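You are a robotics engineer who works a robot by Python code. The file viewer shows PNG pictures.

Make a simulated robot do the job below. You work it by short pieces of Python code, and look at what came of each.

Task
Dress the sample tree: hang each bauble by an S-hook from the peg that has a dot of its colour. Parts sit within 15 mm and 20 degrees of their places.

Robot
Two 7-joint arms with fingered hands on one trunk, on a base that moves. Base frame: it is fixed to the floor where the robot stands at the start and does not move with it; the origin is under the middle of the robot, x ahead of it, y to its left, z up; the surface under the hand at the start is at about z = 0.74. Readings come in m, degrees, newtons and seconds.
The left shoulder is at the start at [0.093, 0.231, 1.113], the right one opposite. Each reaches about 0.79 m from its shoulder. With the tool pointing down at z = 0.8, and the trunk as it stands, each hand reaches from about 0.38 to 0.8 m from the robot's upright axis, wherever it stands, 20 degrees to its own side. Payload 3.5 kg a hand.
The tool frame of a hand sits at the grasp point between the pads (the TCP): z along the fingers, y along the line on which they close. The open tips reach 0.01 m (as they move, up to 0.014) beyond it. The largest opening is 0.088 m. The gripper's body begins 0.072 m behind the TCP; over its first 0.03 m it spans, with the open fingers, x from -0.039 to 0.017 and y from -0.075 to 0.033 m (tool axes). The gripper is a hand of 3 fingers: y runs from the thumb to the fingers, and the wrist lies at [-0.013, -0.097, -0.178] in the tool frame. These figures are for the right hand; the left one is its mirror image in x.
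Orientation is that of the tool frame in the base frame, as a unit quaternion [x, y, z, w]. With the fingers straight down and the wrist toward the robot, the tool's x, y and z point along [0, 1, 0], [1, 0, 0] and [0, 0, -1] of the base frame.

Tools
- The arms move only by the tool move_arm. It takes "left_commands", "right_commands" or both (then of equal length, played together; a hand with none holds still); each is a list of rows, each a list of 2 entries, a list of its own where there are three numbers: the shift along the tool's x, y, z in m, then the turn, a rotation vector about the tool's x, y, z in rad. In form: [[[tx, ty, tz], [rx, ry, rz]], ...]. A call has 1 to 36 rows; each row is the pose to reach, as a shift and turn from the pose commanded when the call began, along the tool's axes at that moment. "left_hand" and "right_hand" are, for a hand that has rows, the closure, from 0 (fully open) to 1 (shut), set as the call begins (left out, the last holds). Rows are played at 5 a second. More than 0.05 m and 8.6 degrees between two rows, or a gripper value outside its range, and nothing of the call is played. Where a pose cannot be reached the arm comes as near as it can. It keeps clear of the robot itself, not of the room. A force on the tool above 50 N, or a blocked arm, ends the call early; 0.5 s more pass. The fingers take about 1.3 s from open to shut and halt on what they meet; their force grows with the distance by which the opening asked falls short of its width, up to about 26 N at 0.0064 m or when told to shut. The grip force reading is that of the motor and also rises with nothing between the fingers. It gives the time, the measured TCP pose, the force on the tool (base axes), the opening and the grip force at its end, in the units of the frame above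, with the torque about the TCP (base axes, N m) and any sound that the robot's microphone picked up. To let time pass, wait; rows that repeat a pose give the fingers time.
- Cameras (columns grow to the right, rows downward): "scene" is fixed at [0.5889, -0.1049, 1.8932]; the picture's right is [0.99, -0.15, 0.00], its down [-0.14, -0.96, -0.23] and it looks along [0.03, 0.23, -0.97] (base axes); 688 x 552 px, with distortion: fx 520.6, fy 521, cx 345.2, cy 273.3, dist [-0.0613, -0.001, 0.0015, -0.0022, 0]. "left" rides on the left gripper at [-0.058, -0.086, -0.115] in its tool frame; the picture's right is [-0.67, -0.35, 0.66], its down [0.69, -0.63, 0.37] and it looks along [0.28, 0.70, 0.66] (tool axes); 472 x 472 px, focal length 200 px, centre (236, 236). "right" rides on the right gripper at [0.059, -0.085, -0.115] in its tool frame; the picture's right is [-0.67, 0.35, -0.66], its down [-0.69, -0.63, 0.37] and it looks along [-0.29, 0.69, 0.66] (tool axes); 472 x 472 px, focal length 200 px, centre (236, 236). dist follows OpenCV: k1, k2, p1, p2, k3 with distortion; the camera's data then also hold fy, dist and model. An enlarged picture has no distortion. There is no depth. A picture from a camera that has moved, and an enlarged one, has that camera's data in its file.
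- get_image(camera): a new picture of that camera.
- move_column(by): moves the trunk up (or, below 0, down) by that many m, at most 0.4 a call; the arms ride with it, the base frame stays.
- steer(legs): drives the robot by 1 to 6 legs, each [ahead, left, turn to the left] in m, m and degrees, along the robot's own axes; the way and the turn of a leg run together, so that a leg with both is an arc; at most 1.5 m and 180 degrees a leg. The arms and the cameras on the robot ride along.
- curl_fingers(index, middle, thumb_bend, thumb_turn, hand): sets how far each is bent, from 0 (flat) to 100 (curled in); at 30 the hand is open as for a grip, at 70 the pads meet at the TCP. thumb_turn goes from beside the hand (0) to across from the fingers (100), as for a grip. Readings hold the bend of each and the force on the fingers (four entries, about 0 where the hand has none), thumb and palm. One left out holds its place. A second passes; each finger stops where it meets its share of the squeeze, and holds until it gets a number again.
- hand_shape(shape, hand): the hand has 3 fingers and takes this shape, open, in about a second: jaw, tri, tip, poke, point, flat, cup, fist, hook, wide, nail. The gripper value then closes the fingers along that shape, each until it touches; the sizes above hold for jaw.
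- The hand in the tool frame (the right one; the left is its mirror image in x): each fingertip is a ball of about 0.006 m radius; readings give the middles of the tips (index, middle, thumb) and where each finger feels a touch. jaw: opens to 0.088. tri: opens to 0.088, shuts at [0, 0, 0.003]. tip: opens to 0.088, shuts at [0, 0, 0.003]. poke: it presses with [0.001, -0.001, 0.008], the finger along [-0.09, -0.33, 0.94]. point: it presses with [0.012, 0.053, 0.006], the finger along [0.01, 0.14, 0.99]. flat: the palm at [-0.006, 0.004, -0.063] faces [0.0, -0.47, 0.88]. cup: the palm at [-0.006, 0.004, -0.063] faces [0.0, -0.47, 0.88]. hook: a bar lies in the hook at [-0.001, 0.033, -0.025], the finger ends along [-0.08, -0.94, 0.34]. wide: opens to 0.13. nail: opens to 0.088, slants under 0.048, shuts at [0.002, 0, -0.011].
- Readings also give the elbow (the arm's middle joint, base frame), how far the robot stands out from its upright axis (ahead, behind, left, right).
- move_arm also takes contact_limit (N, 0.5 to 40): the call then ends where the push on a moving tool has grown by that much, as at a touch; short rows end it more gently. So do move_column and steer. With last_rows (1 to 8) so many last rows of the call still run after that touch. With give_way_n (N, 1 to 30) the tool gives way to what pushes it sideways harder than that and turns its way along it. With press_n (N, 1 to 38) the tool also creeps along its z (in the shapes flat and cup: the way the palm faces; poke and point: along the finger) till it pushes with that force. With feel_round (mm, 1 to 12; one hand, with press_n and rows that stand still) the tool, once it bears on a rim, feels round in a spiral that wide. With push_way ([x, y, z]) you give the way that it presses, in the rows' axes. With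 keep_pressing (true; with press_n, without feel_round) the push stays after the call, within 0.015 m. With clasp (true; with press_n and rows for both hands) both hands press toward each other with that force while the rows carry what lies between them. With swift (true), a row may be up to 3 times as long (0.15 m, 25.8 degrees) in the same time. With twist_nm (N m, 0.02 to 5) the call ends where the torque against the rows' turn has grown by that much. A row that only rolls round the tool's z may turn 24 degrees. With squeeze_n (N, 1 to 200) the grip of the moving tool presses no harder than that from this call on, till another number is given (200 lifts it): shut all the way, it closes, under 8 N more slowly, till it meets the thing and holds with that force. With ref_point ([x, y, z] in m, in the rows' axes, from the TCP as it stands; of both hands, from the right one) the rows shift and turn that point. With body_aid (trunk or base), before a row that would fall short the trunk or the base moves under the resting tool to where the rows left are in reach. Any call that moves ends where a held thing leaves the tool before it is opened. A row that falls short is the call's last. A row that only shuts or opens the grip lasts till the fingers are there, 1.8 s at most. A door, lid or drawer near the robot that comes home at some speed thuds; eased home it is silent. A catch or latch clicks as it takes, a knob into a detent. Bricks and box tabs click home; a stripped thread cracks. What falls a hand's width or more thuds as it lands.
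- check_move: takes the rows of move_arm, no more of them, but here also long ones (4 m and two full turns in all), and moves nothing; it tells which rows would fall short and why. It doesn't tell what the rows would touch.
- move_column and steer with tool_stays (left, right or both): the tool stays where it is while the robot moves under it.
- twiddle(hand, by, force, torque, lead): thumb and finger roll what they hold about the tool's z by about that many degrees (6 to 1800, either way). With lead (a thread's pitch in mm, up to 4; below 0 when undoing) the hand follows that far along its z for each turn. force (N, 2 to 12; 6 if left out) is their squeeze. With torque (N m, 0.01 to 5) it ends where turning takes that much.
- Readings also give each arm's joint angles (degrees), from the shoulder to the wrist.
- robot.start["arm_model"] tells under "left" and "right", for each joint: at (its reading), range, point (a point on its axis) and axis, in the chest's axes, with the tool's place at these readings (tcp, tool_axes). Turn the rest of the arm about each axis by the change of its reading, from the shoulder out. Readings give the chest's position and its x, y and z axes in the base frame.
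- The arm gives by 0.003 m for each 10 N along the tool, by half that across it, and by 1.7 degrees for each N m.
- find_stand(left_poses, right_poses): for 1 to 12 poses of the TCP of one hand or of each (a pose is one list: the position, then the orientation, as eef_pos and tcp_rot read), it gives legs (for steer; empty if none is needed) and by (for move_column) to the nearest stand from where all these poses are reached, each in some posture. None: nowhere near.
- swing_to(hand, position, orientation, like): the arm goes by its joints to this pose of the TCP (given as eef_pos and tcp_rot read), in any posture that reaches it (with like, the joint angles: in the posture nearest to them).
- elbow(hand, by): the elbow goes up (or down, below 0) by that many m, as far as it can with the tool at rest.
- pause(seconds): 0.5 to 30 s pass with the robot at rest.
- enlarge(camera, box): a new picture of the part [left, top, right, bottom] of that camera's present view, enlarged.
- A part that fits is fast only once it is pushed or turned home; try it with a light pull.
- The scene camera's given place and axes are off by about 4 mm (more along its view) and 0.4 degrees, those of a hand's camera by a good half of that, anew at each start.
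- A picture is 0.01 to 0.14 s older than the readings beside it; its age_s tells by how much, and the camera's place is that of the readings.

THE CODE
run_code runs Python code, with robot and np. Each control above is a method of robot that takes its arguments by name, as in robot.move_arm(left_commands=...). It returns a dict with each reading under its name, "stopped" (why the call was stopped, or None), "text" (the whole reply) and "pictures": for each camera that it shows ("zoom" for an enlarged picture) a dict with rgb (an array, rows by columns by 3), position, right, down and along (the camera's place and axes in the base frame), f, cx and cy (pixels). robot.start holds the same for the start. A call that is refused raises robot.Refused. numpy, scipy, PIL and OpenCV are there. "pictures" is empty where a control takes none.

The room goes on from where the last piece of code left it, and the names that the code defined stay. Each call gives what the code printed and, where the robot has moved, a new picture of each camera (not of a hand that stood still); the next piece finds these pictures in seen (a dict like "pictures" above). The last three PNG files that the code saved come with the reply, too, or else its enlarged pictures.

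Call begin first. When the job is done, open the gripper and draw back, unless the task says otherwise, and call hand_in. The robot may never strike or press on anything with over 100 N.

Request:
begin()

```text
The code runs in /workdir/runs/start0.
clock: 0.0
left_eef_pos: [0.5367, 0.2072, 1.2507]
left_tcp_rot: [0.706, 0.708, -0.001, 0.0]
left_contact_force: [0.1, 0.7, 0.0]
left_moment: [0.03, 0.0, -0.03]
left_opening: 0.0873
left_gripper_force: 0.0
left_shape: jaw
left_bend: [30.0, 30.0, 30.0, 97.0]
left_finger forces: [0.0, 0.0, 0.0, 0.0, 0.1, 0.0]
left_fingertips: [[-0.0047, 0.0489, 0.0013], [0.0096, 0.0497, 0.0033], [0.0009, -0.0505, 0.0012]]
left_joint angles: [123.0, 68.4, -59.0, 86.9, 131.6, -125.2, 90.4]
left_elbow: [0.2935, 0.405, 1.2609]
right_eef_pos: [0.3649, -0.1784, 1.2886]
right_tcp_rot: [0.706, 0.708, 0.0, -0.001]
right_contact_force: [0.1, 0.4, -0.4]
right_moment: [0.02, 0.02, 0.02]
right_opening: 0.0876
right_gripper_force: 0.1
right_shape: jaw
right_bend: [30.0, 30.0, 30.0, 97.0]
right_finger forces: [0.0, 0.0, 0.1, 0.0, 0.1, 0.0]
right_fingertips: [[0.0048, 0.0489, 0.0013], [-0.0089, 0.0504, 0.0025], [0.0004, -0.0501, 0.0013]]
right_joint angles: [145.6, 78.5, -65.6, 108.4, -122.0, 137.6, -165.6]
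right_elbow: [0.2137, -0.4271, 1.3086]
trunk travel left (down, up): [-0.175, 0.28]
robot x, y, heading: [0.0021, 0.0024, -0.1]
stands out: [0.6, 0.262, 0.475, 0.495]
chest position: [0.0358, -0.001, 1.0935]
chest axes: [[0.9781, 0.0, -0.2081], [0.0, 1.0, 0.0], [0.2081, 0.0, 0.9781]]
at 0 s; pictures: scene, right, left
```

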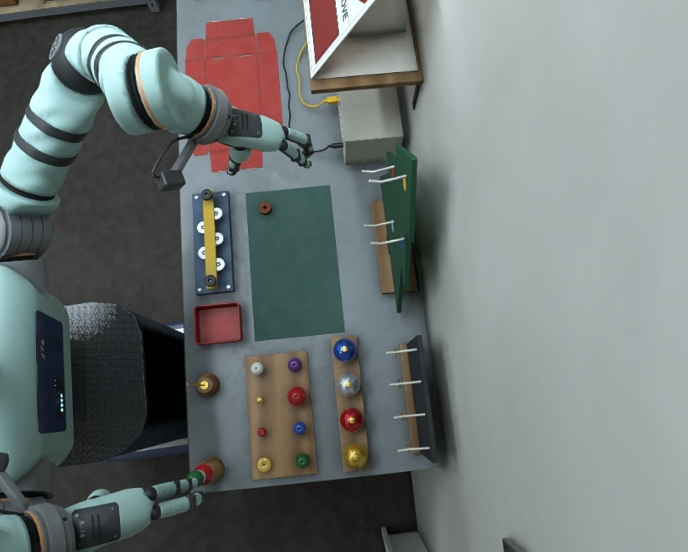

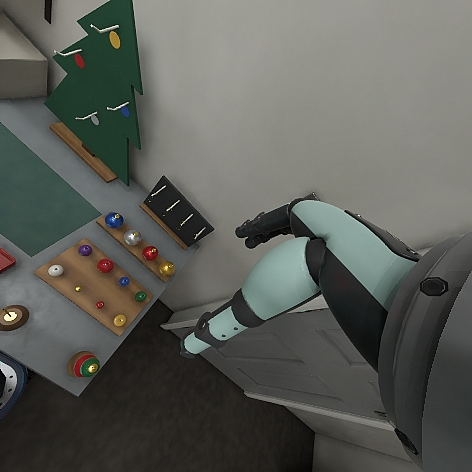

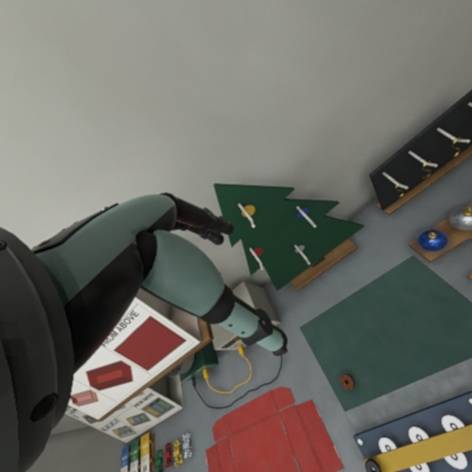

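```python
print(robot.start.keys())
for k,v in robot.start['pictures'].items():
    print(k,{a:(b if a!='rgb' else b.shape) for a,b in v.items()})
print(robot.start['arm_model'])
r=robot.enlarge(camera='scene',box=[325,325,445,480])
r=robot.enlarge(camera='scene',box=[330,135,450,320])
r=robot.enlarge(camera='right',box=[90,160,230,290])
```

```text
dict_keys(['stopped', 'text', 'clock', 'left_eef_pos', 'left_tcp_rot', 'left_contact_force', 'left_moment', 'left_opening', 'left_gripper_force', 'left_shape', 'left_bend', 'left_finger forces', 'left_fingertips', 'left_joint angles', 'left_elbow', 'right_eef_pos', 'right_tcp_rot', 'right_contact_force', 'right_moment', 'right_opening', 'right_gripper_force', 'right_shape', 'right_bend', 'right_finger forces', 'right_fingertips', 'right_joint angles', 'right_elbow', 'trunk travel left (down, up)', 'robot x, y, heading', 'stands out', 'chest position', 'chest axes', 'pictures', 'arm_model'])
scene {'position': array([ 0.5889, -0.1049,  1.8932]), 'right': array([ 0.9894, -0.1453,  0.    ]), 'down': array([-0.1414, -0.9625, -0.2314]), 'along': array([ 0.0336,  0.2289, -0.9729]), 'f': 520.6, 'cx': 345.2, 'cy': 273.3, 'fy': 521.0, 'dist': array([-0.0613, -0.001 ,  0.0015, -0.0022,  0.    ]), 'model': 'radial', 'age_s': 0.033, 'rgb': (552, 688, 3)}
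right {'position': array([ 0.2784, -0.1195,  1.4021]), 'right': array([ 0.352 , -0.6711,  0.6526]), 'down': array([-0.6299, -0.6855, -0.3651]), 'along': array([ 0.6923, -0.2825, -0.664 ]), 'f': 199.7, 'cx': 236.0, 'cy': 236.0, 'age_s': 0.029, 'rgb': (472, 472, 3)}
left {'position': array([0.4494, 0.1493, 1.3639]), 'right': array([-0.3484, -0.6707, -0.6548]), 'down': array([-0.6311,  0.6844, -0.3652]), 'along': array([ 0.693 ,  0.286 , -0.6617]), 'f': 199.7, 'cx': 236.0, 'cy': 236.0, 'age_s': 0.017, 'rgb': (472, 472, 3)}
{'left': {'at': [122.96, 68.39, -58.97, 86.85, 131.55, -125.19, 90.4], 'range': [[-66.0, 170.0], [-23.0, 147.0], [-147.0, 147.0], [2.0, 144.0], [-164.0, 164.0], [-164.0, 164.0], [-172.0, 172.0]], 'point': [[0.0362, 0.173, 0.0006], [0.0528, 0.2313, 0.0301], [0.1002, 0.2895, 0.0805], [0.2186, 0.4036, 0.2154], [0.2613, 0.3582, 0.2884], [0.3209, 0.2199, 0.4113], [0.3625, 0.2199, 0.3753]], 'axis': [[0.001, -0.9553, -0.2955], [-0.5466, -0.248, 0.7998], [-0.5239, -0.6439, -0.5577], [0.8051, -0.1606, -0.5709], [-0.3064, 0.7116, -0.6323], [-0.9448, 0.005, -0.3277], [-0.7563, 0.0, 0.6542]], 'slides': [False, False, False, False, False, False, False], 'tcp': [0.453, 0.2072, 0.2578], 'tool_axes': [[-0.0008, 1.0, -0.0009], [0.9776, 0.001, 0.2103], [0.2103, -0.0007, -0.9776]]}, 'right': {'at': [145.6, 78.53, -65.56, 108.45, -122.03, 137.64, -165.6], 'range': [[-66.0, 170.0], [-23.0, 147.0], [-147.0, 147.0], [2.0, 144.0], [-164.0, 164.0], [-164.0, 164.0], [-172.0, 172.0]], 'point': [[0.0362, -0.173, 0.0006], [0.0474, -0.2297, 0.0354], [0.0716, -0.2948, 0.0931], [0.1314, -0.4272, 0.2485], [0.1413, -0.3608, 0.317], [0.1446, -0.1909, 0.4113], [0.1861, -0.1908, 0.3753]], 'axis': [[-0.001, -0.9553, 0.2955], [0.8269, -0.1669, -0.537], [0.2688, -0.7214, 0.6382], [-0.9572, -0.1261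, 0.2606], [0.0169, 0.8742, 0.4852], [0.2358, 0.8394, -0.4897], [0.7555, 0.0014, -0.6552]], 'slides': [False, False, False, False, False, False, False], 'tcp': [0.2765, -0.1779, 0.2577], 'tool_axes': [[-0.0011, 1.0, 0.0008], [0.9779, 0.0009, 0.209], [0.209, 0.0011, -0.9779]]}}
at 0 s; pictures: 002_zoom.png, 003_zoom.png, 004_zoom.png
```

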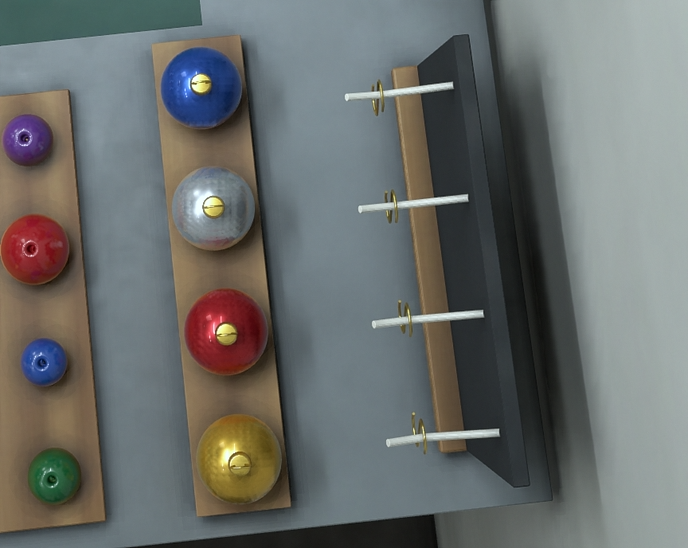

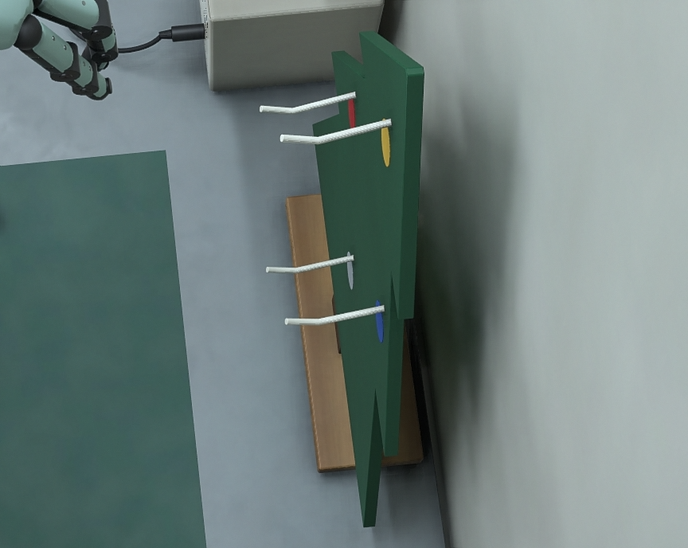

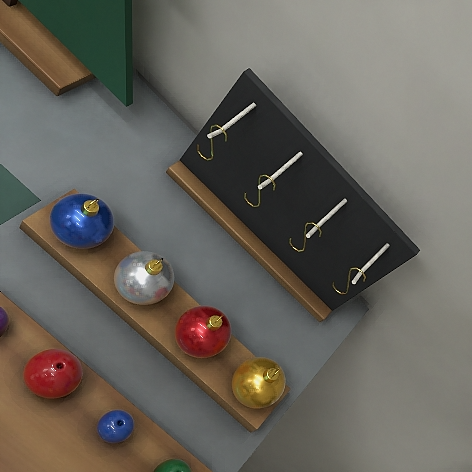

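```python
r=robot.enlarge(camera='right',box=[140,172,220,252])
r=robot.enlarge(camera='right',box=[100,205,180,285])
r=robot.enlarge(camera='left',box=[372,120,472,220])
```

```text
at 0 s; pictures: 005_zoom.png, 006_zoom.png, 007_zoom.png
```

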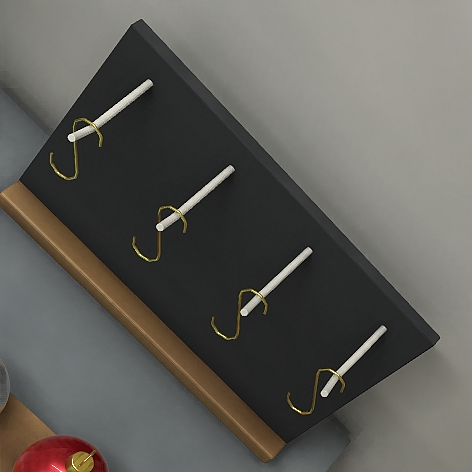

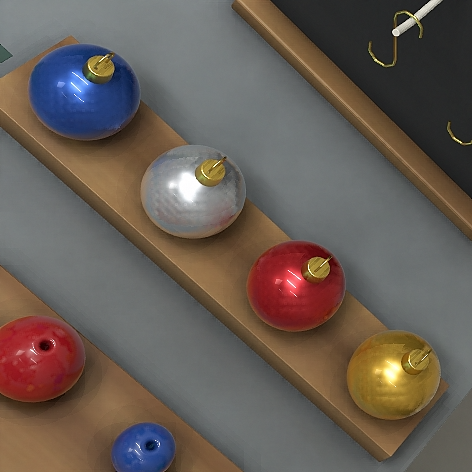

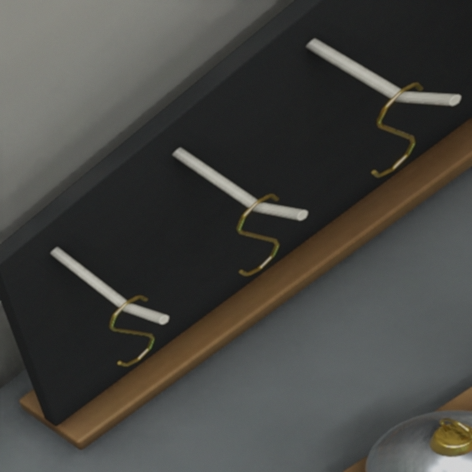

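```python
r=robot.enlarge(camera='right',box=[40,10,160,150])
r=robot.enlarge(camera='left',box=[215,180,335,300])
r=robot.enlarge(camera='scene',box=[325,335,425,405])
```

```text
at 0 s; pictures: 008_zoom.png, 009_zoom.png, 010_zoom.png
```

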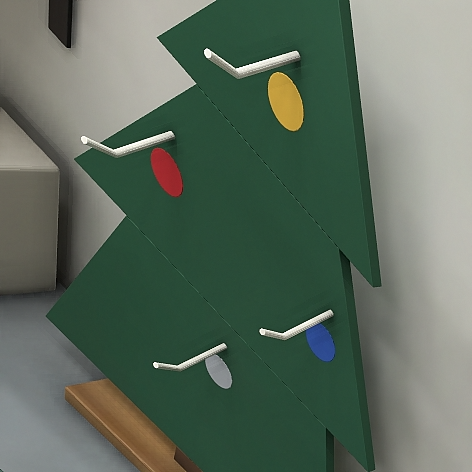

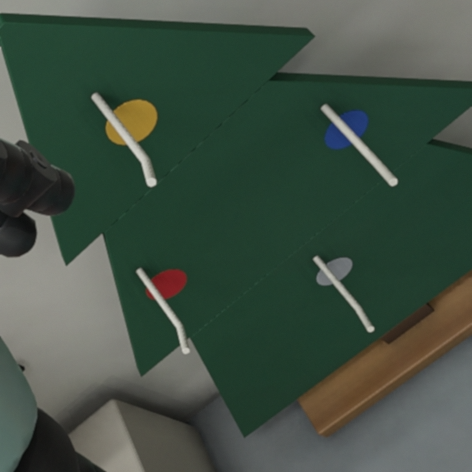

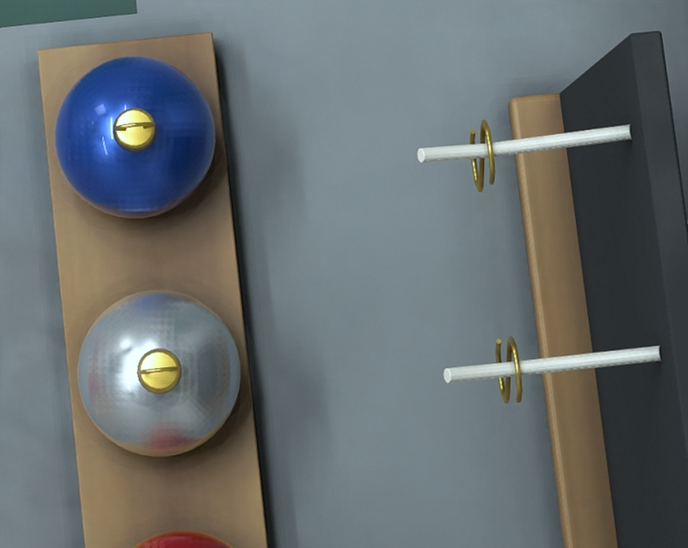

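```python
import cv2, os, pickle
from scipy.spatial.transform import Rotation as Rot
from PIL import Image, ImageDraw
np.set_printoptions(precision=4,suppress=True,linewidth=150)
def ray(p,uv):
    u,v=uv
    fy=p.get('fy',p['f'])
    if p.get('dist') is not None and np.any(p['dist']):
        K=np.array([[p['f'],0,p['cx']],[0,fy,p['cy']],[0,0,1]])
        x,y=cv2.undistortPoints(np.array([[[u,v]]],float),K,np.array(p['dist'],float))[0,0]
    else:
        x,y=(u-p['cx'])/p['f'],(v-p['cy'])/fy
    d=x*np.array(p['right'])+y*np.array(p['down'])+np.array(p['along'])
    return np.array(p['position']),d/np.linalg.norm(d)
def proj(p,X):
    X=np.atleast_2d(X)-np.array(p['position'])
    c=np.stack([X@p['right'],X@p['down'],X@p['along']],1)
    fy=p.get('fy',p['f'])
    if p.get('dist') is not None and np.any(p['dist']):
        K=np.array([[p['f'],0,p['cx']],[0,fy,p['cy']],[0,0,1]])
        return cv2.projectPoints(c,np.zeros(3),np.zeros(3),K,np.array(p['dist'],float))[0][:,0]
    return np.stack([p['cx']+p['f']*c[:,0]/c[:,2],p['cy']+fy*c[:,1]/c[:,2]],1)
def tri(obs):
    A=np.zeros((3,3));b=np.zeros(3);rs=[]
    for p,uv in obs:
        o,d=ray(p,uv);M=np.eye(3)-np.outer(d,d);A+=M;b+=M@o;rs.append((o,M))
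    X=np.linalg.solve(A,b)
    return X,np.array([np.linalg.norm(M@(X-o)) for o,M in rs])*1000
def onz(p,uv,z):
    o,d=ray(p,uv);return o+d*(z-o[2])/d[2]
def zoom(cam,box):
    return robot.enlarge(camera=cam,box=[int(b) for b in box])['pictures']['zoom']
Z={}
Z[2]=zoom('scene',[325,325,445,480]);Z[3]=zoom('scene',[330,135,450,320])
Z[5]=zoom('right',[140,172,220,252]);Z[6]=zoom('right',[100,205,180,285]);Z[7]=zoom('left',[372,120,472,220])
Z[8]=zoom('right',[40,10,160,150]);Z[9]=zoom('left',[215,180,335,300]);Z[10]=zoom('scene',[325,335,425,405])
print({a:b for a,b in Z[2].items() if a!='rgb'})
print('rack tips')
for s,r_,l in [((347,97),(72,138),(455,100)),((361,209),(160,227),(303,215)),((374,324),(244,313),(164,319))]:
    pass
print(tri([(Z[2],(347,97)),(Z[5],(72,138)),(Z[7],(164,319))]))
print(tri([(Z[2],(361,209)),(Z[5],(160,227)),(Z[7],(303,215))]))
print(tri([(Z[2],(374,324)),(Z[5],(244,313)),(Z[7],(455,100))]))
print(tri([(Z[2],(388,443)),(Z[5],(324,394))]))
print('rack roots')
print(tri([(Z[2],(452,86)),(Z[5],(151,82)),(Z[7],(54,251))]))
print(tri([(Z[2],(468,198)),(Z[5],(232,168)),(Z[7],(177,152))]))
print(tri([(Z[2],(483,314)),(Z[5],(310,250)),(Z[7],(311,44))]))
print(tri([(Z[2],(499,433)),(Z[5],(384,328))]))
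print('tree tips y r b s')
for s,r_,l in [((282,138),(207,53),(151,182)),((262,109),(83,140),(185,350)),((287,322),(262,331),(393,182)),((268,270),(155,365),(370,329))]:
    print(tri([(Z[3],s),(Z[8],r_),(Z[9],l)]))
print('tree bends')
for s,r_,l in [((319,141),(238,72),(146,162)),((295,110),(114,153),(180,328)),((320,321),(284,336),(378,166)),((297,269),(177,368),(359,308))]:
    print(tri([(Z[3],s),(Z[8],r_),(Z[9],l)]))
print('tree roots')
for s,r_,l in [((390,123),(298,56),(95,97)),((354,95),(173,135),(139,271)),((383,309),(332,314),(325,108)),((352,258),(225,347),(316,259))]:
    print(tri([(Z[3],s),(Z[8],r_),(Z[9],l)]))
print('baubles')
for s,r_ in [((202,88),(85,92)),((213,209),(193,191)),((226,332),(297,286)),((238,458),(394,375))]:
    print(tri([(Z[2],s),(Z[6],r_)]))
for s,r_ in [((201,84),(101,64)),((213,207),(212,168)),((226,335),(318,265)),((239,464),(418,358))]:
    print(tri([(Z[2],s),(Z[6],r_)]))
Image.fromarray(Z[2]['rgb']).resize((200,160)).save('t.png')
```

```text
{'position': array([ 0.5889, -0.1049,  1.8932]), 'right': array([ 0.9894, -0.1453,  0.    ]), 'down': array([-0.1414, -0.9625, -0.2314]), 'along': array([ 0.0336,  0.2289, -0.9729]), 'f': 1813.8, 'cx': 202.7, 'cy': -180.1, 'age_s': 0.033}
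rack tips
(array([ 0.6776, -0.0373,  0.892 ]), array([2.5822, 1.4953, 2.0167]))
(array([ 0.6747, -0.0974,  0.892 ]), array([2.8037, 1.4235, 2.2951]))
(array([ 0.6715, -0.1575,  0.8919]), array([2.936 , 1.5814, 2.2808]))
(array([ 0.6712, -0.2175,  0.8858]), array([0.9818, 0.9818]))
rack roots
(array([ 0.7348, -0.0401,  0.8997]), array([2.19  , 1.3704, 1.6752]))
(array([ 0.7321, -0.1002,  0.8991]), array([2.6571, 1.4624, 2.1423]))
(array([ 0.729 , -0.1603,  0.8991]), array([2.687 , 1.3397, 2.1508]))
(array([ 0.729 , -0.2201,  0.8937]), array([0.9488, 0.9488]))
tree tips y r b s
(array([0.6751, 0.2139, 1.1332]), array([1.8812, 1.9475, 2.0829]))
(array([0.6792, 0.2832, 1.0185]), array([1.9337, 1.9112, 2.4705]))
(array([0.6718, 0.1458, 1.0194]), array([1.4947, 1.3196, 1.6345]))
(array([0.6756, 0.215 , 0.9105]), array([1.7531, 1.4292, 1.9572]))
tree bends
(array([0.6952, 0.2128, 1.1255]), array([1.6458, 1.2053, 1.1138]))
(array([0.6998, 0.2832, 1.0095]), array([2.0707, 1.2517, 1.8113]))
(array([0.692 , 0.1454, 1.0105]), array([2.2204, 0.8266, 1.5365]))
(array([0.6954, 0.2143, 0.9025]), array([2.8255, 1.7322, 2.7789]))
tree roots
(array([0.7322, 0.2107, 1.1406]), array([2.1371, 2.2884, 1.9678]))
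(array([0.7355, 0.2794, 1.0272]), array([2.7061, 2.2763, 1.9764]))
(array([0.7289, 0.1427, 1.0264]), array([2.3625, 1.8264, 1.6517]))
(array([0.7323, 0.2118, 0.9181]), array([2.7008, 2.0073, 1.9474]))
baubles
(array([ 0.6028, -0.0085,  0.7655]), array([0.7196, 0.7196]))
(array([ 0.5987, -0.0814,  0.7665]), array([0.2653, 0.2653]))
(array([ 0.5958, -0.1543,  0.7651]), array([0.8506, 0.8506]))
(array([ 0.5921, -0.2266,  0.7653]), array([1.3068, 1.3068]))
(array([ 0.6021, -0.0088,  0.8003]), array([0.4282, 0.4282]))
(array([ 0.5986, -0.081 ,  0.7992]), array([0.3633, 0.3633]))
(array([ 0.5954, -0.1537,  0.7995]), array([0.038, 0.038]))
(array([ 0.5921, -0.2259,  0.7986]), array([0.8479, 0.8479]))
at 0 s; pictures: t.png
```

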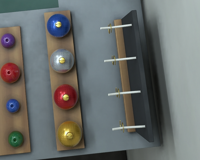

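```python
S={'r':robot.start}
def upd(r):
    S['r']=r; return r
def pose(h):
    r=S['r']; return np.array(r[h+'_eef_pos']),Rot.from_quat(r[h+'_tcp_rot']).as_matrix()
def show(r=None,h='right'):
    r=r or S['r']
    print('t',r['clock'],'stop',r['stopped'],'pos',r[h+'_eef_pos'],'rot',r[h+'_tcp_rot'],'F',r[h+'_contact_force'],'open',r[h+'_opening'],'grip',r[h+'_gripper_force'],'\n  bend',r[h+'_bend'],'ff',r[h+'_finger forces'],'tips',r[h+'_fingertips'],'\n  q',r[h+'_joint angles'],'elbow',r[h+'_elbow'])
Z0=[[0,0,0],[0,0,0]]
def grip(h,c,n=4,**k):
    return upd(robot.move_arm(**{h+'_commands':[Z0]*n,h+'_hand':c},**k))
ims=[]
for shp in ['jaw','tip','nail']:
    upd(robot.hand_shape(shape=shp,hand='right'))
    grip('right',0.85,6); show()
    a=zoom('right',[156,166,336,346])['rgb']
    b=zoom('scene',[100,455,220,552])['rgb']
    ims.append(np.hstack([a,cv2.resize(b,(588,472))]))
print(S['r']['text'])
for i,im in enumerate(ims): Image.fromarray(im).save(f's{i}.png')
```

```text
t 4.3 stop None pos [0.3623, -0.1799, 1.2885] rot [0.706, 0.708, 0.0, -0.002] F [-0.6, 0.2, 0.4] open 0.0145 grip 0.0 
  bend [64.0, 64.0, 63.0, 100.0] ff [0.0, 0.1, 0.0, 0.1, 0.0, 0.0] tips [[0.0051, 0.0122, 0.0031], [-0.009, 0.0118, 0.0027], [0.0005, -0.0128, 0.0026]] 
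  q [146.0, 78.6, -65.7, 108.3, -122.0, 137.9, -165.9] elbow [0.2143, -0.4277, 1.3106]
t 8.0 stop None pos [0.3624, -0.1799, 1.2883] rot [0.706, 0.708, 0.0, -0.002] F [-0.3, -0.8, 0.5] open 0.0137 grip 0.0 
  bend [65.0, 93.0, 64.0, 100.0] ff [0.1, 0.0, 0.0, 0.1, 0.0, 0.0] tips [[0.0002, 0.012, 0.0029], [-0.0069, -0.0037, -0.0397], [0.0001, -0.0127, 0.003]] 
  q [146.0, 78.6, -65.7, 108.3, -122.0, 137.9, -165.9] elbow [0.2143, -0.4277, 1.3106]
t 11.9 stop None pos [0.3625, -0.1799, 1.2884] rot [0.706, 0.708, 0.0, -0.002] F [0.5, 0.2, 0.4] open 0.0133 grip 0.1 
  bend [73.0, 93.0, 50.0, 100.0] ff [0.0, 0.0, 0.1, 0.0, 0.0, 0.1] tips [[0.0015, 0.0126, -0.0107], [-0.0085, -0.0035, -0.0385], [0.0012, -0.014, -0.0115]] 
  q [146.0, 78.6, -65.7, 108.3, -122.0, 137.9, -165.9] elbow [0.2143, -0.4277, 1.3106]
clock: 11.9
left_eef_pos: [0.5367, 0.2083, 1.2491]
left_tcp_rot: [0.706, 0.708, -0.001, 0.0]
left_contact_force: [-0.3, 0.8, -0.1]
left_mean force: [0.14, -0.13, 0.06]
left_moment: [0.01, 0.0, -0.03]
left_opening: 0.0873
left_gripper_force: 0.0
left_shape: jaw
left_bend: [30.0, 30.0, 30.0, 97.0]
left_finger forces: [0.0, 0.1, 0.0, 0.1, 0.0, 0.0]
left_fingertips: [[-0.0047, 0.0489, 0.0013], [0.0096, 0.0497, 0.0033], [0.0009, -0.0505, 0.0012]]
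left_joint angles: [123.0, 68.4, -59.0, 86.8, 131.6, -125.2, 90.3]
left_elbow: [0.2935, 0.405, 1.2609]
right_eef_pos: [0.3625, -0.1799, 1.2884]
right_tcp_rot: [0.706, 0.708, 0.0, -0.002]
right_contact_force: [0.5, 0.2, 0.4]
right_mean force: [-0.07, 0.05, 0.09]
right_moment: [0.01, -0.06, 0.03]
right_opening: 0.0133
right_gripper_force: 0.1
right_shape: nail
right_bend: [73.0, 93.0, 50.0, 100.0]
right_finger forces: [0.0, 0.0, 0.1, 0.0, 0.0, 0.1]
right_fingertips: [[0.0015, 0.0126, -0.0107], [-0.0085, -0.0035, -0.0385], [0.0012, -0.014, -0.0115]]
right_joint angles: [146.0, 78.6, -65.7, 108.3, -122.0, 137.9, -165.9]
right_elbow: [0.2143, -0.4277, 1.3106]
right joints allow a turn about the tool's z of: [50.0, -10.0]
trunk travel left (down, up): [-0.175, 0.28]
robot x, y, heading: [0.0021, 0.0024, -0.1]
stands out: [0.6, 0.262, 0.475, 0.495]
chest position: [0.0357, -0.001, 1.0935]
chest axes: [[0.9781, 0.0, -0.2081], [0.0, 1.0, 0.0], [0.2081, 0.0, 0.9781]]
at 12 s; pictures: scene, right, s0.png, s1.png, s2.png
```

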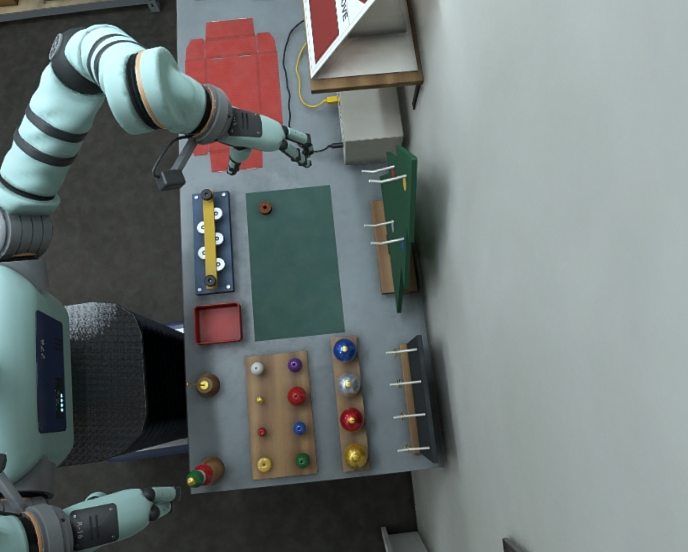

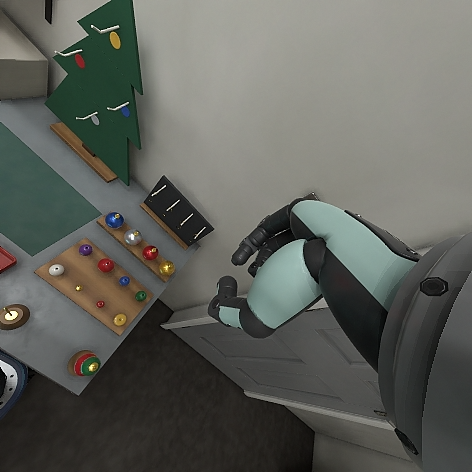

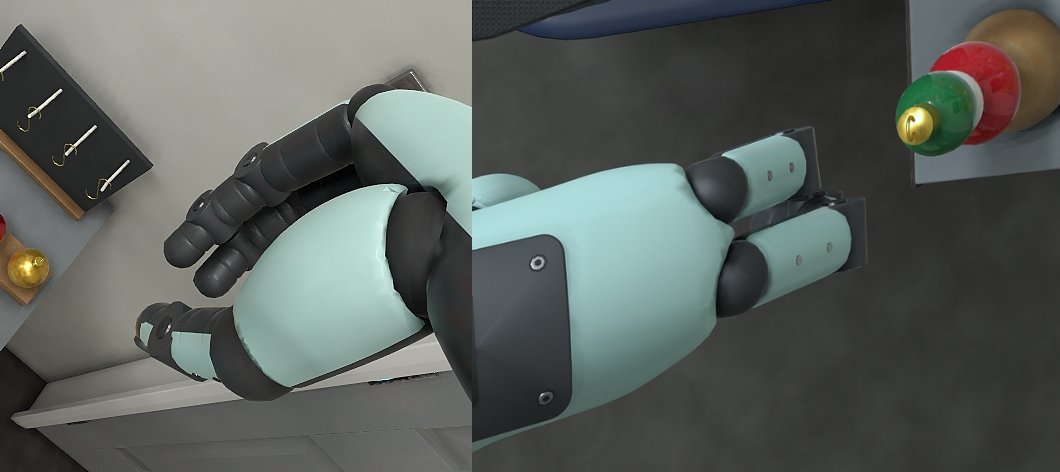

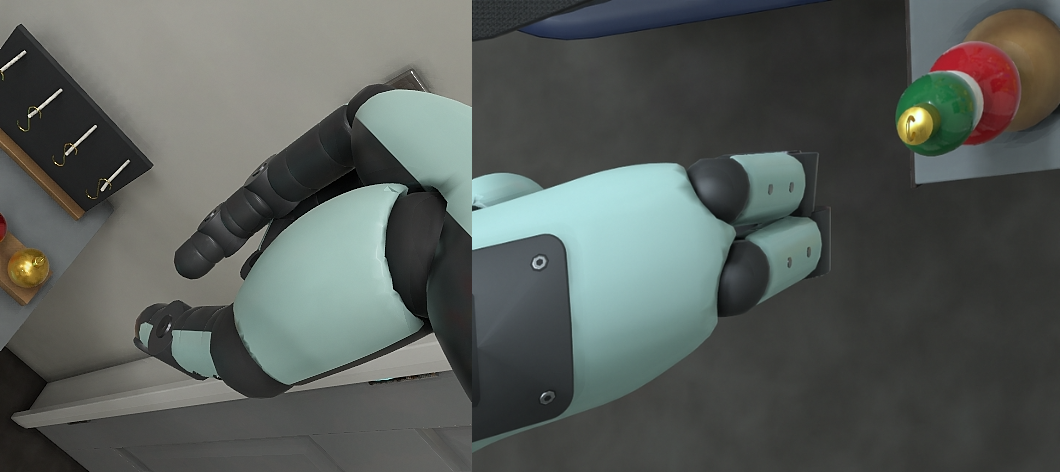

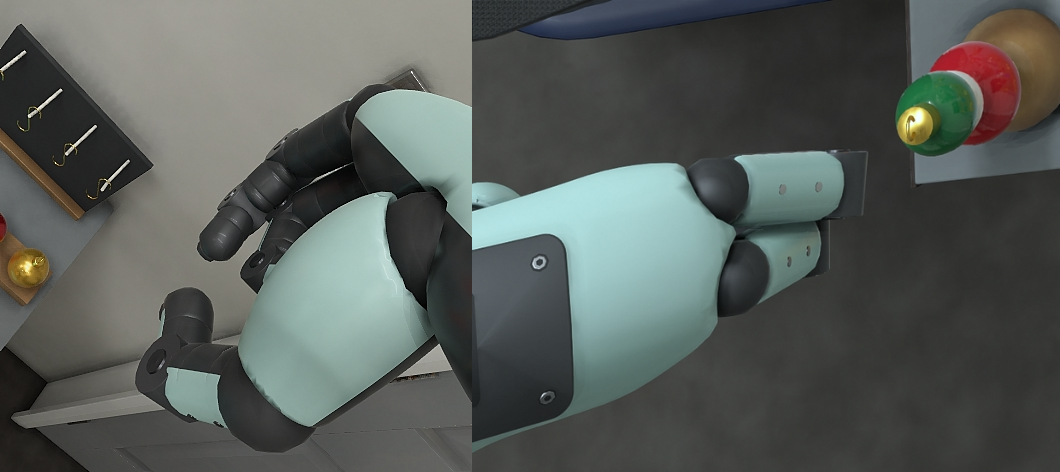

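```python
P0=robot.start['pictures']
print('ornament top',tri([(P0['scene'],(191,483)),(P0['right'],(93,368))]))
print('spindle',tri([(P0['scene'],(189,385)),(P0['right'],(3,312))]))
print('rack top',tri([(Z[2],(454,37)),(Z[5],(131,24))]),tri([(Z[2],(514,487)),(Z[5],(432,345))]))
def Rx(a): return Rot.from_euler('x',a,degrees=True).as_matrix()
def Ry(a): return Rot.from_euler('y',a,degrees=True).as_matrix()
def Rz(a): return Rot.from_euler('z',a,degrees=True).as_matrix()
RD=np.array([[0,1,0],[1,0,0],[0,0,-1.]])
def mkrows(h,wps,v=0.03,w=6.5,ease=True,start=None):
    p0,R0=start or pose(h)
    rows=[];pa,Ra=p0,R0
    for pb,Rb in wps:
        pb=np.array(pb,float)
        rv=Rot.from_matrix(Ra.T@Rb).as_rotvec()
        k=1.5 if ease else 1
        n=max(1,int(np.ceil(k*max(np.linalg.norm(pb-pa)/v,np.degrees(np.linalg.norm(rv))/w))))
        for i in range(1,n+1):
            s=i/n
            if ease: s=3*s*s-2*s**3
            p=pa+(pb-pa)*s;R=Ra@Rot.from_rotvec(rv*s).as_matrix()
            rows.append((p,R))
        pa,Ra=pb,Rb
    return rows
def rel(p0,R0,rows):
    return [[(R0.T@(p-p0)).tolist(),Rot.from_matrix(R0.T@R).as_rotvec().tolist()] for p,R in rows]
def go(h,wps,v=0.03,w=6.5,ease=True,hold=1,**k):
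    rows=mkrows(h,wps,v,w,ease); rows+= [rows[-1]]*hold
    ref=pose(h)
    while rows:
        part,rows=rows[:36],rows[36:]
        r=upd(robot.move_arm(**{h+'_commands':rel(*ref,part)},**k))
        if r['stopped']:
            print('STOPPED',r['stopped']);break
        ref=part[-1]
    p,R=pose(h)
    ep=(p-np.array(wps[-1][0]))*1000;er=np.degrees(np.linalg.norm(Rot.from_matrix(R.T@wps[-1][1]).as_rotvec()))
    if np.linalg.norm(ep)>2 or er>1: print('off by',ep,er)
    return r
def chk(h,wps):
    r=robot.check_move(**{h+'_commands':rel(*pose(h),[(np.array(p),R) for p,R in wps])})
    return r['text']
CAM={}
for h in ['left','right']:
    p=np.array(robot.start[h+'_eef_pos']);R=Rot.from_quat(robot.start[h+'_tcp_rot']).as_matrix();c=P0[h]
    CAM[h]=(R.T@(c['position']-p),R.T@np.stack([c['right'],c['down'],c['along']],1))
    print(h,CAM[h])
def camat(h,p,R):
    t,C=CAM[h];M=R@C
    return dict(position=np.array(p)+R@t,right=M[:,0],down=M[:,1],along=M[:,2],f=199.7,cx=236,cy=236)
RL=Rz(-35)@Ry(-30)@RD
pl=np.array([0.56,0.07,0.90])
c=camat('left',pl,RL);print(c['position'],proj(c,[[0.695,-0.04,0.87],[0.695,-0.22,0.87],[0.6,-0.01,0.8],[0.6,-0.226,0.8]]),'wrist',pl+RL@[0.013,-0.097,-0.178])
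print(chk('left',[([0.5,0.15,1.1],Rz(-15)@Ry(-15)@RD),(pl,RL)]))
for th in [50,0,-30]:
    R=Rx(th)@RD
    print(th,R[:,2],chk('right',[([0.55,-0.18,1.05],R),([0.69,-0.04,0.87],R),([0.69,-0.22,0.87],R),([0.6,-0.22,0.82],R),([0.6,-0.01,0.82],R),([0.69,0.215,0.89],R),([0.69,0.283,1.0],R),([0.69,0.213,1.11],R)]))
```

```text
ornament top (array([ 0.2871, -0.2166,  0.8868]), array([1.3231, 1.3231]))
spindle (array([ 0.2929, -0.0387,  0.8692]), array([0.8857, 0.8857]))
rack top (array([ 0.7395, -0.0139,  0.9138]), array([0.576, 0.576])) (array([ 0.7293, -0.2447,  0.9117]), array([0.6595, 0.6595]))
left (array([-0.0578, -0.0876, -0.113 ]), array([[-0.6688,  0.6867,  0.285 ],
       [-0.3494, -0.6286,  0.6947],
       [ 0.6562,  0.3651,  0.6603]]))
right (array([ 0.0593, -0.0865, -0.1133]), array([[-0.6712, -0.6842, -0.2854],
       [ 0.3492, -0.6313,  0.6924],
       [-0.654 ,  0.365 ,  0.6626]]))
[0.4184 0.0986 0.954 ] [[261.2552 219.1363]
 [312.0516 147.0094]
 [328.9717 262.4651]
 [389.58   146.2334]] wrist [0.4257 0.1799 1.0057]
every row is in reach
left fingertips at the last pose, as now bent (base frame): [[0.591, 0.04, 0.925], [0.6, 0.051, 0.924], [0.523, 0.094, 0.876]]
50 [ 0.      0.766  -0.6428] right hand would fall short: row 3, 6, 7, 8 (row 3: joint 7 at its end (1 is at the shoulder); short by 0.012 m and 0.0 degrees; the last pose is in reach with the trunk moved by -0.05 m; with body_aid the robot looks for a place from which the rows are in reach)
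right fingertips at the last pose, as now bent (base frame): [[0.704, 0.207, 1.118], [0.688, 0.179, 1.129], [0.677, 0.206, 1.119]]
0 [ 0.  0. -1.] right hand would fall short: row 6, 7, 8 (row 6: the arm is stretched; short by 0.088 m and 0.0 degrees; no clear posture reaches the last pose from here; it does with the base 0.141 m ahead and 0.141 to the left; with body_aid the robot looks for a place from which the rows are in reach)
right fingertips at the last pose, as now bent (base frame): [[0.704, 0.216, 1.121], [0.688, 0.206, 1.149], [0.677, 0.216, 1.122]]
-30 [ 0.    -0.5   -0.866] right hand would fall short: row 6, 7, 8 (row 6: the arm is stretched; short by 0.168 m and 0.0 degrees; no clear posture reaches the last pose from here; it does with the base 0.141 m ahead and 0.141 to the left; with body_aid the robot looks for a place from which the rows are in reach)
right fingertips at the last pose, as now bent (base frame): [[0.704, 0.221, 1.118], [0.688, 0.227, 1.147], [0.677, 0.222, 1.119]]
at 12 s; pictures: scene
```

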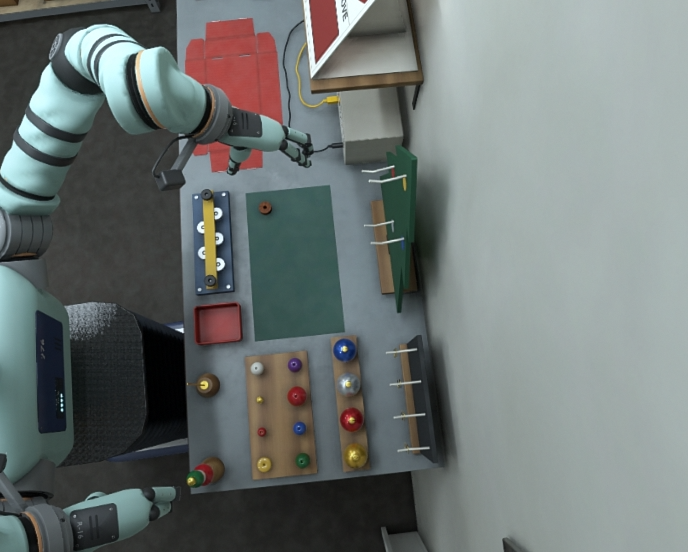

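```python
go('left',[([0.5,0.15,1.1],Rz(-15)@Ry(-15)@RD),(pl,RL)]);show(h='left')
def zat(cam,X,half=40,base=None):
    c=camat(cam,*pose(cam)) if cam!='scene' else P0['scene']
    u,v=proj(c,X)[0]
    W,H=(472,472) if cam!='scene' else (688,552)
    hw=half if cam!='scene' else half*688/552
    u=min(max(u,hw),W-hw);v=min(max(v,half),H-half)
    return zoom(cam,[round(u-hw),round(v-half),round(u+hw),round(v+half)])
Z[11]=zat('left',[0.695,-0.06,0.87]);Z[12]=zat('left',[0.6,-0.01,0.79])
```

```text
off by [-2.  -0.5  0.8] 0.32839309351093005
t 17.0 stop None pos [0.558, 0.0695, 0.9008] rot [0.858, 0.446, 0.119, 0.227] F [-0.6, -0.4, -0.1] open 0.0878 grip 0.0 
  bend [30.0, 30.0, 30.0, 97.0] ff [0.0, 0.0, 0.0, 0.0, 0.1, 0.0] tips [[-0.0047, 0.0489, 0.0013], [0.0096, 0.0497, 0.0033], [0.0009, -0.0505, 0.0012]] 
  q [59.9, 57.2, -53.3, 119.4, 35.6, -50.6, 68.5] elbow [0.2973, 0.4355, 0.9963]
at 17 s; pictures: scene, left, 038_zoom.png, 039_zoom.png
```

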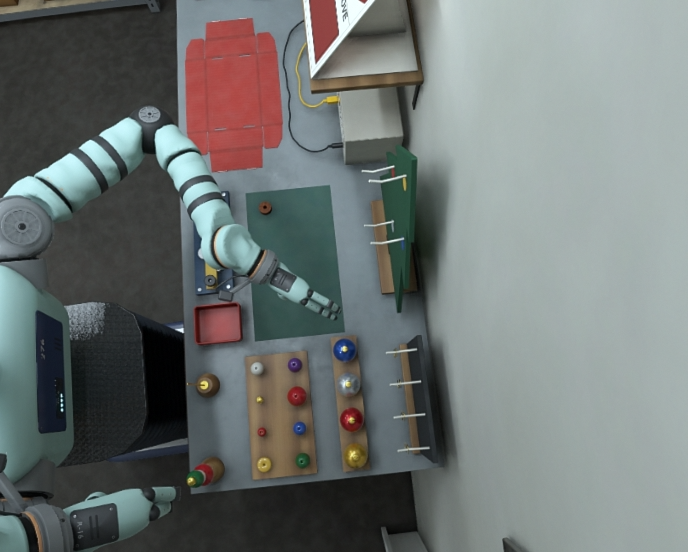

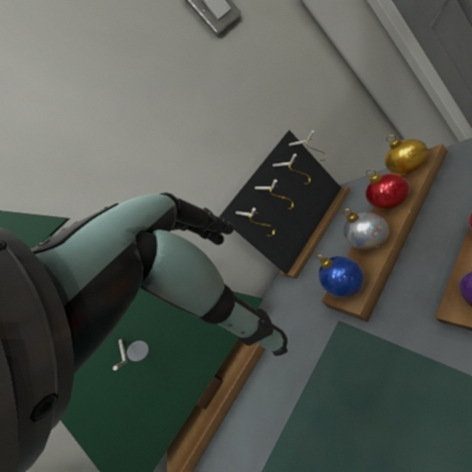

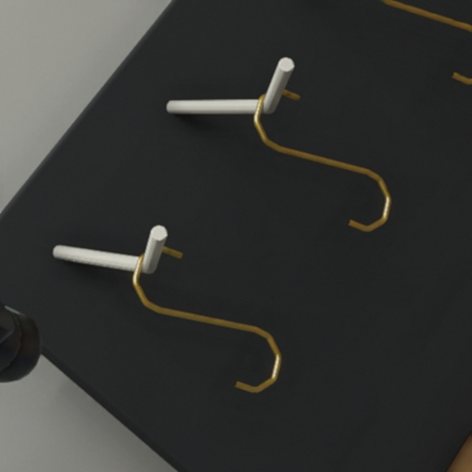

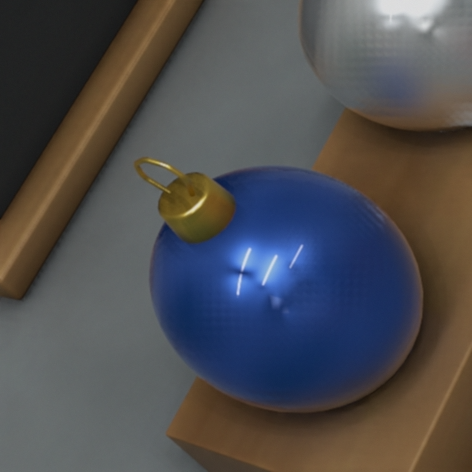

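```python
def rect(p,O,ex,ey,half=0.035,res=0.0001,grid=0.005,gain=1.0):
    n=int(2*half/res);a=(np.arange(n)-n/2+0.5)*res
    A,B=np.meshgrid(a,-a)
    X=np.array(O)+A.reshape(-1,1)*np.array(ex)+B.reshape(-1,1)*np.array(ey)
    uv=proj(p,X).reshape(n,n,2).astype(np.float32)
    im=cv2.remap(p['rgb'],uv[...,0],uv[...,1],cv2.INTER_CUBIC)
    im=np.clip(im.astype(float)*gain,0,255).astype(np.uint8)
    if grid:
        ov=im.copy()
        for k in range(-int(half/grid),int(half/grid)+1):
            c=int(round(n/2+k*grid/res));col=(255,0,255) if k==0 else (0,255,255)
            cv2.line(ov,(c,0),(c,n),col,1);cv2.line(ov,(0,c),(n,c),col,1)
        im=cv2.addWeighted(im,0.75,ov,0.25,0)
    return im
def save(n,*ims):
    H=max(i.shape[0] for i in ims)
    Image.fromarray(np.hstack([np.pad(i,((0,H-i.shape[0]),(0,0),(0,0))) for i in ims])).save(n+'.png')
print('tip1',tri([(Z[11],(159,232)),(Z[5],(72,138)),(Z[7],(164,319))]))
print('tip2',tri([(Z[11],(287,64)),(Z[5],(160,227)),(Z[7],(303,215))]))
print('root1',tri([(Z[11],(56,252)),(Z[5],(151,82)),(Z[7],(54,251))]))
print('low tip1',tri([(Z[11],(238,384)),(Z[5],(52,154)),(Z[7],(120,362))]))
print('up tip1',tri([(Z[11],(181,255)),(Z[5],(101,146)),(Z[7],(146,299))]))
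print('low tip2',tri([(Z[11],(351,223)),(Z[5],(135,237)),(Z[7],(242,272))]))
print('up tip2',tri([(Z[11],(298,97)),(Z[5],(185,231)),(Z[7],(275,197))]))
ex=np.array([-0.05,-0.9987,0]);ez=np.array([0,0,1.])
O=[0.6975,-0.039,0.865]
save('a',rect(Z[11],O,ex,ez,gain=1.4),rect(Z[5],O,ex,ez))
save('b',rect(Z[12],[0.602,-0.0088,0.80],[1,0,0],ez,half=0.02,res=0.00007,gain=1.4),rect(Z[6],[0.602,-0.0088,0.80],[1,0,0],ez,half=0.02,res=0.00007))
```

```text
tip1 (array([ 0.675 , -0.0378,  0.8954]), array([0.7665, 1.5554, 0.9427]))
tip2 (array([ 0.6718, -0.0975,  0.8952]), array([0.5203, 1.145 , 0.8177]))
root1 (array([ 0.7322, -0.0403,  0.9031]), array([1.1186, 1.7543, 0.822 ]))
low tip1 (array([ 0.6955, -0.0305,  0.8474]), array([0.8264, 1.6492, 1.0581]))
up tip1 (array([ 0.6945, -0.0473,  0.882 ]), array([0.8029, 1.4777, 0.864 ]))
low tip2 (array([ 0.6923, -0.0902,  0.8472]), array([0.8482, 1.2326, 0.6328]))
up tip2 (array([ 0.692 , -0.1072,  0.882 ]), array([0.3338, 1.57  , 1.325 ]))
at 17 s; pictures: a.png, b.png
```

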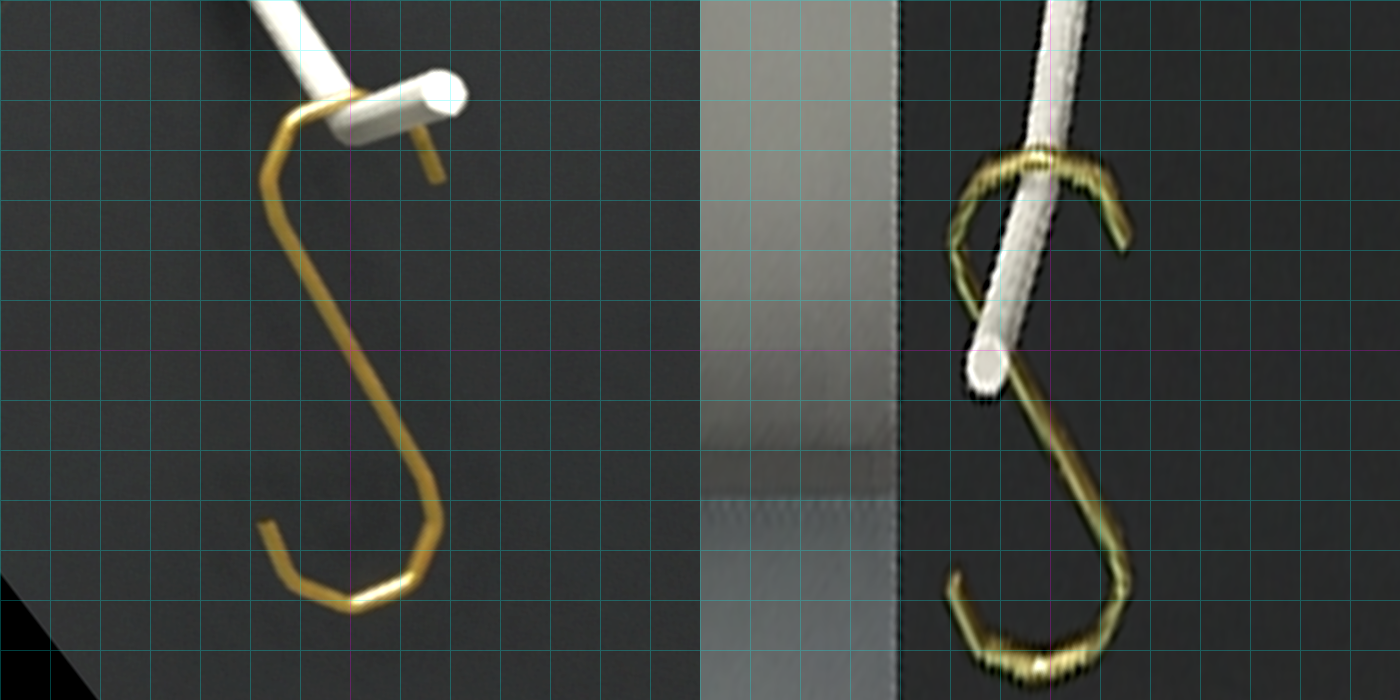

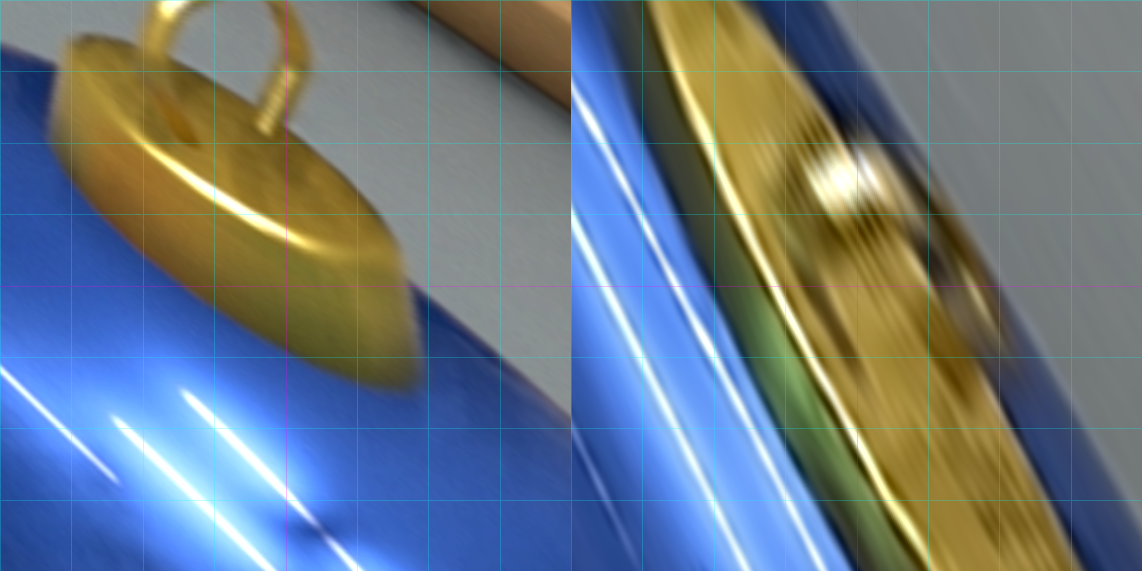

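```python
YAW=-2.9
def RG(th,ph=10,yaw=YAW): return Rz(yaw)@Rx(th)@RD@Rx(-ph)
p,R=pose('left');c=Z[11];print('left cam in tool',R.T@(c['position']-p))
upd(robot.hand_shape(shape='tip',hand='right'));grip('right',0.85,4)
print(chk('right',[([0.5,-0.18,1.15],RG(15)),([0.60,-0.12,0.98],RG(35))]))
def pq(p,R): return list(map(float,p))+Rot.from_matrix(R).as_quat().tolist()
ps=[pq([0.696,-0.04,0.862],RG(35)),pq([0.688,-0.22,0.862],RG(35)),pq([0.6,-0.22,0.825],RG(-25)),pq([0.6,-0.01,0.825],RG(-25))]
print(robot.find_stand(right_poses=ps)['text'])
ps2=[pq([0.696,0.214,0.88],RG(35)),pq([0.7,0.283,0.99],RG(35)),pq([0.696,0.213,1.11],RG(35))]
print(robot.find_stand(right_poses=ps2)['text'])
print(robot.find_stand(right_poses=ps+ps2)['text'])
```

```text
left cam in tool [-0.059  -0.0857 -0.1152]
every row is in reach
right fingertips at the last pose, as now bent (base frame): [[0.613, -0.118, 0.98], [0.589, -0.146, 1.007], [0.588, -0.115, 0.976]]
legs: []
by: -0.1
legs: [[0.075, 0.15, 0.0]]
by: -0.1
legs: [[0.075, 0.15, 0.0]]
by: -0.1
at 20 s; pictures: scene
```

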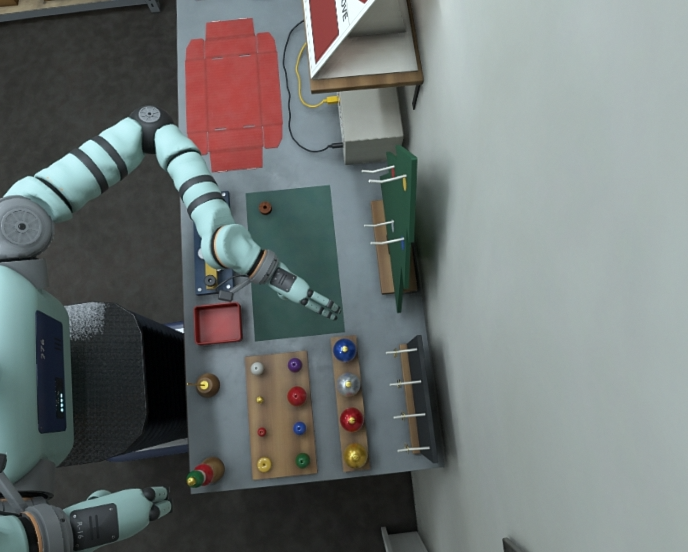

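```python
a=zoom('scene',[0,120,300,500])['rgb']
b=robot.get_image(camera='right')['pictures']['right']['rgb']
save('a',np.clip(a*1.6,0,255).astype(np.uint8),b)
print(onz(P0['scene'],(185,300),0.74),onz(P0['scene'],(190,492),0.74),onz(P0['scene'],(178,10),0.74))
```

```text
[0.2619 0.1578 0.74  ] [ 0.2389 -0.252   0.74  ] [0.2947 0.943  0.74  ]
at 20 s; pictures: a.png
```

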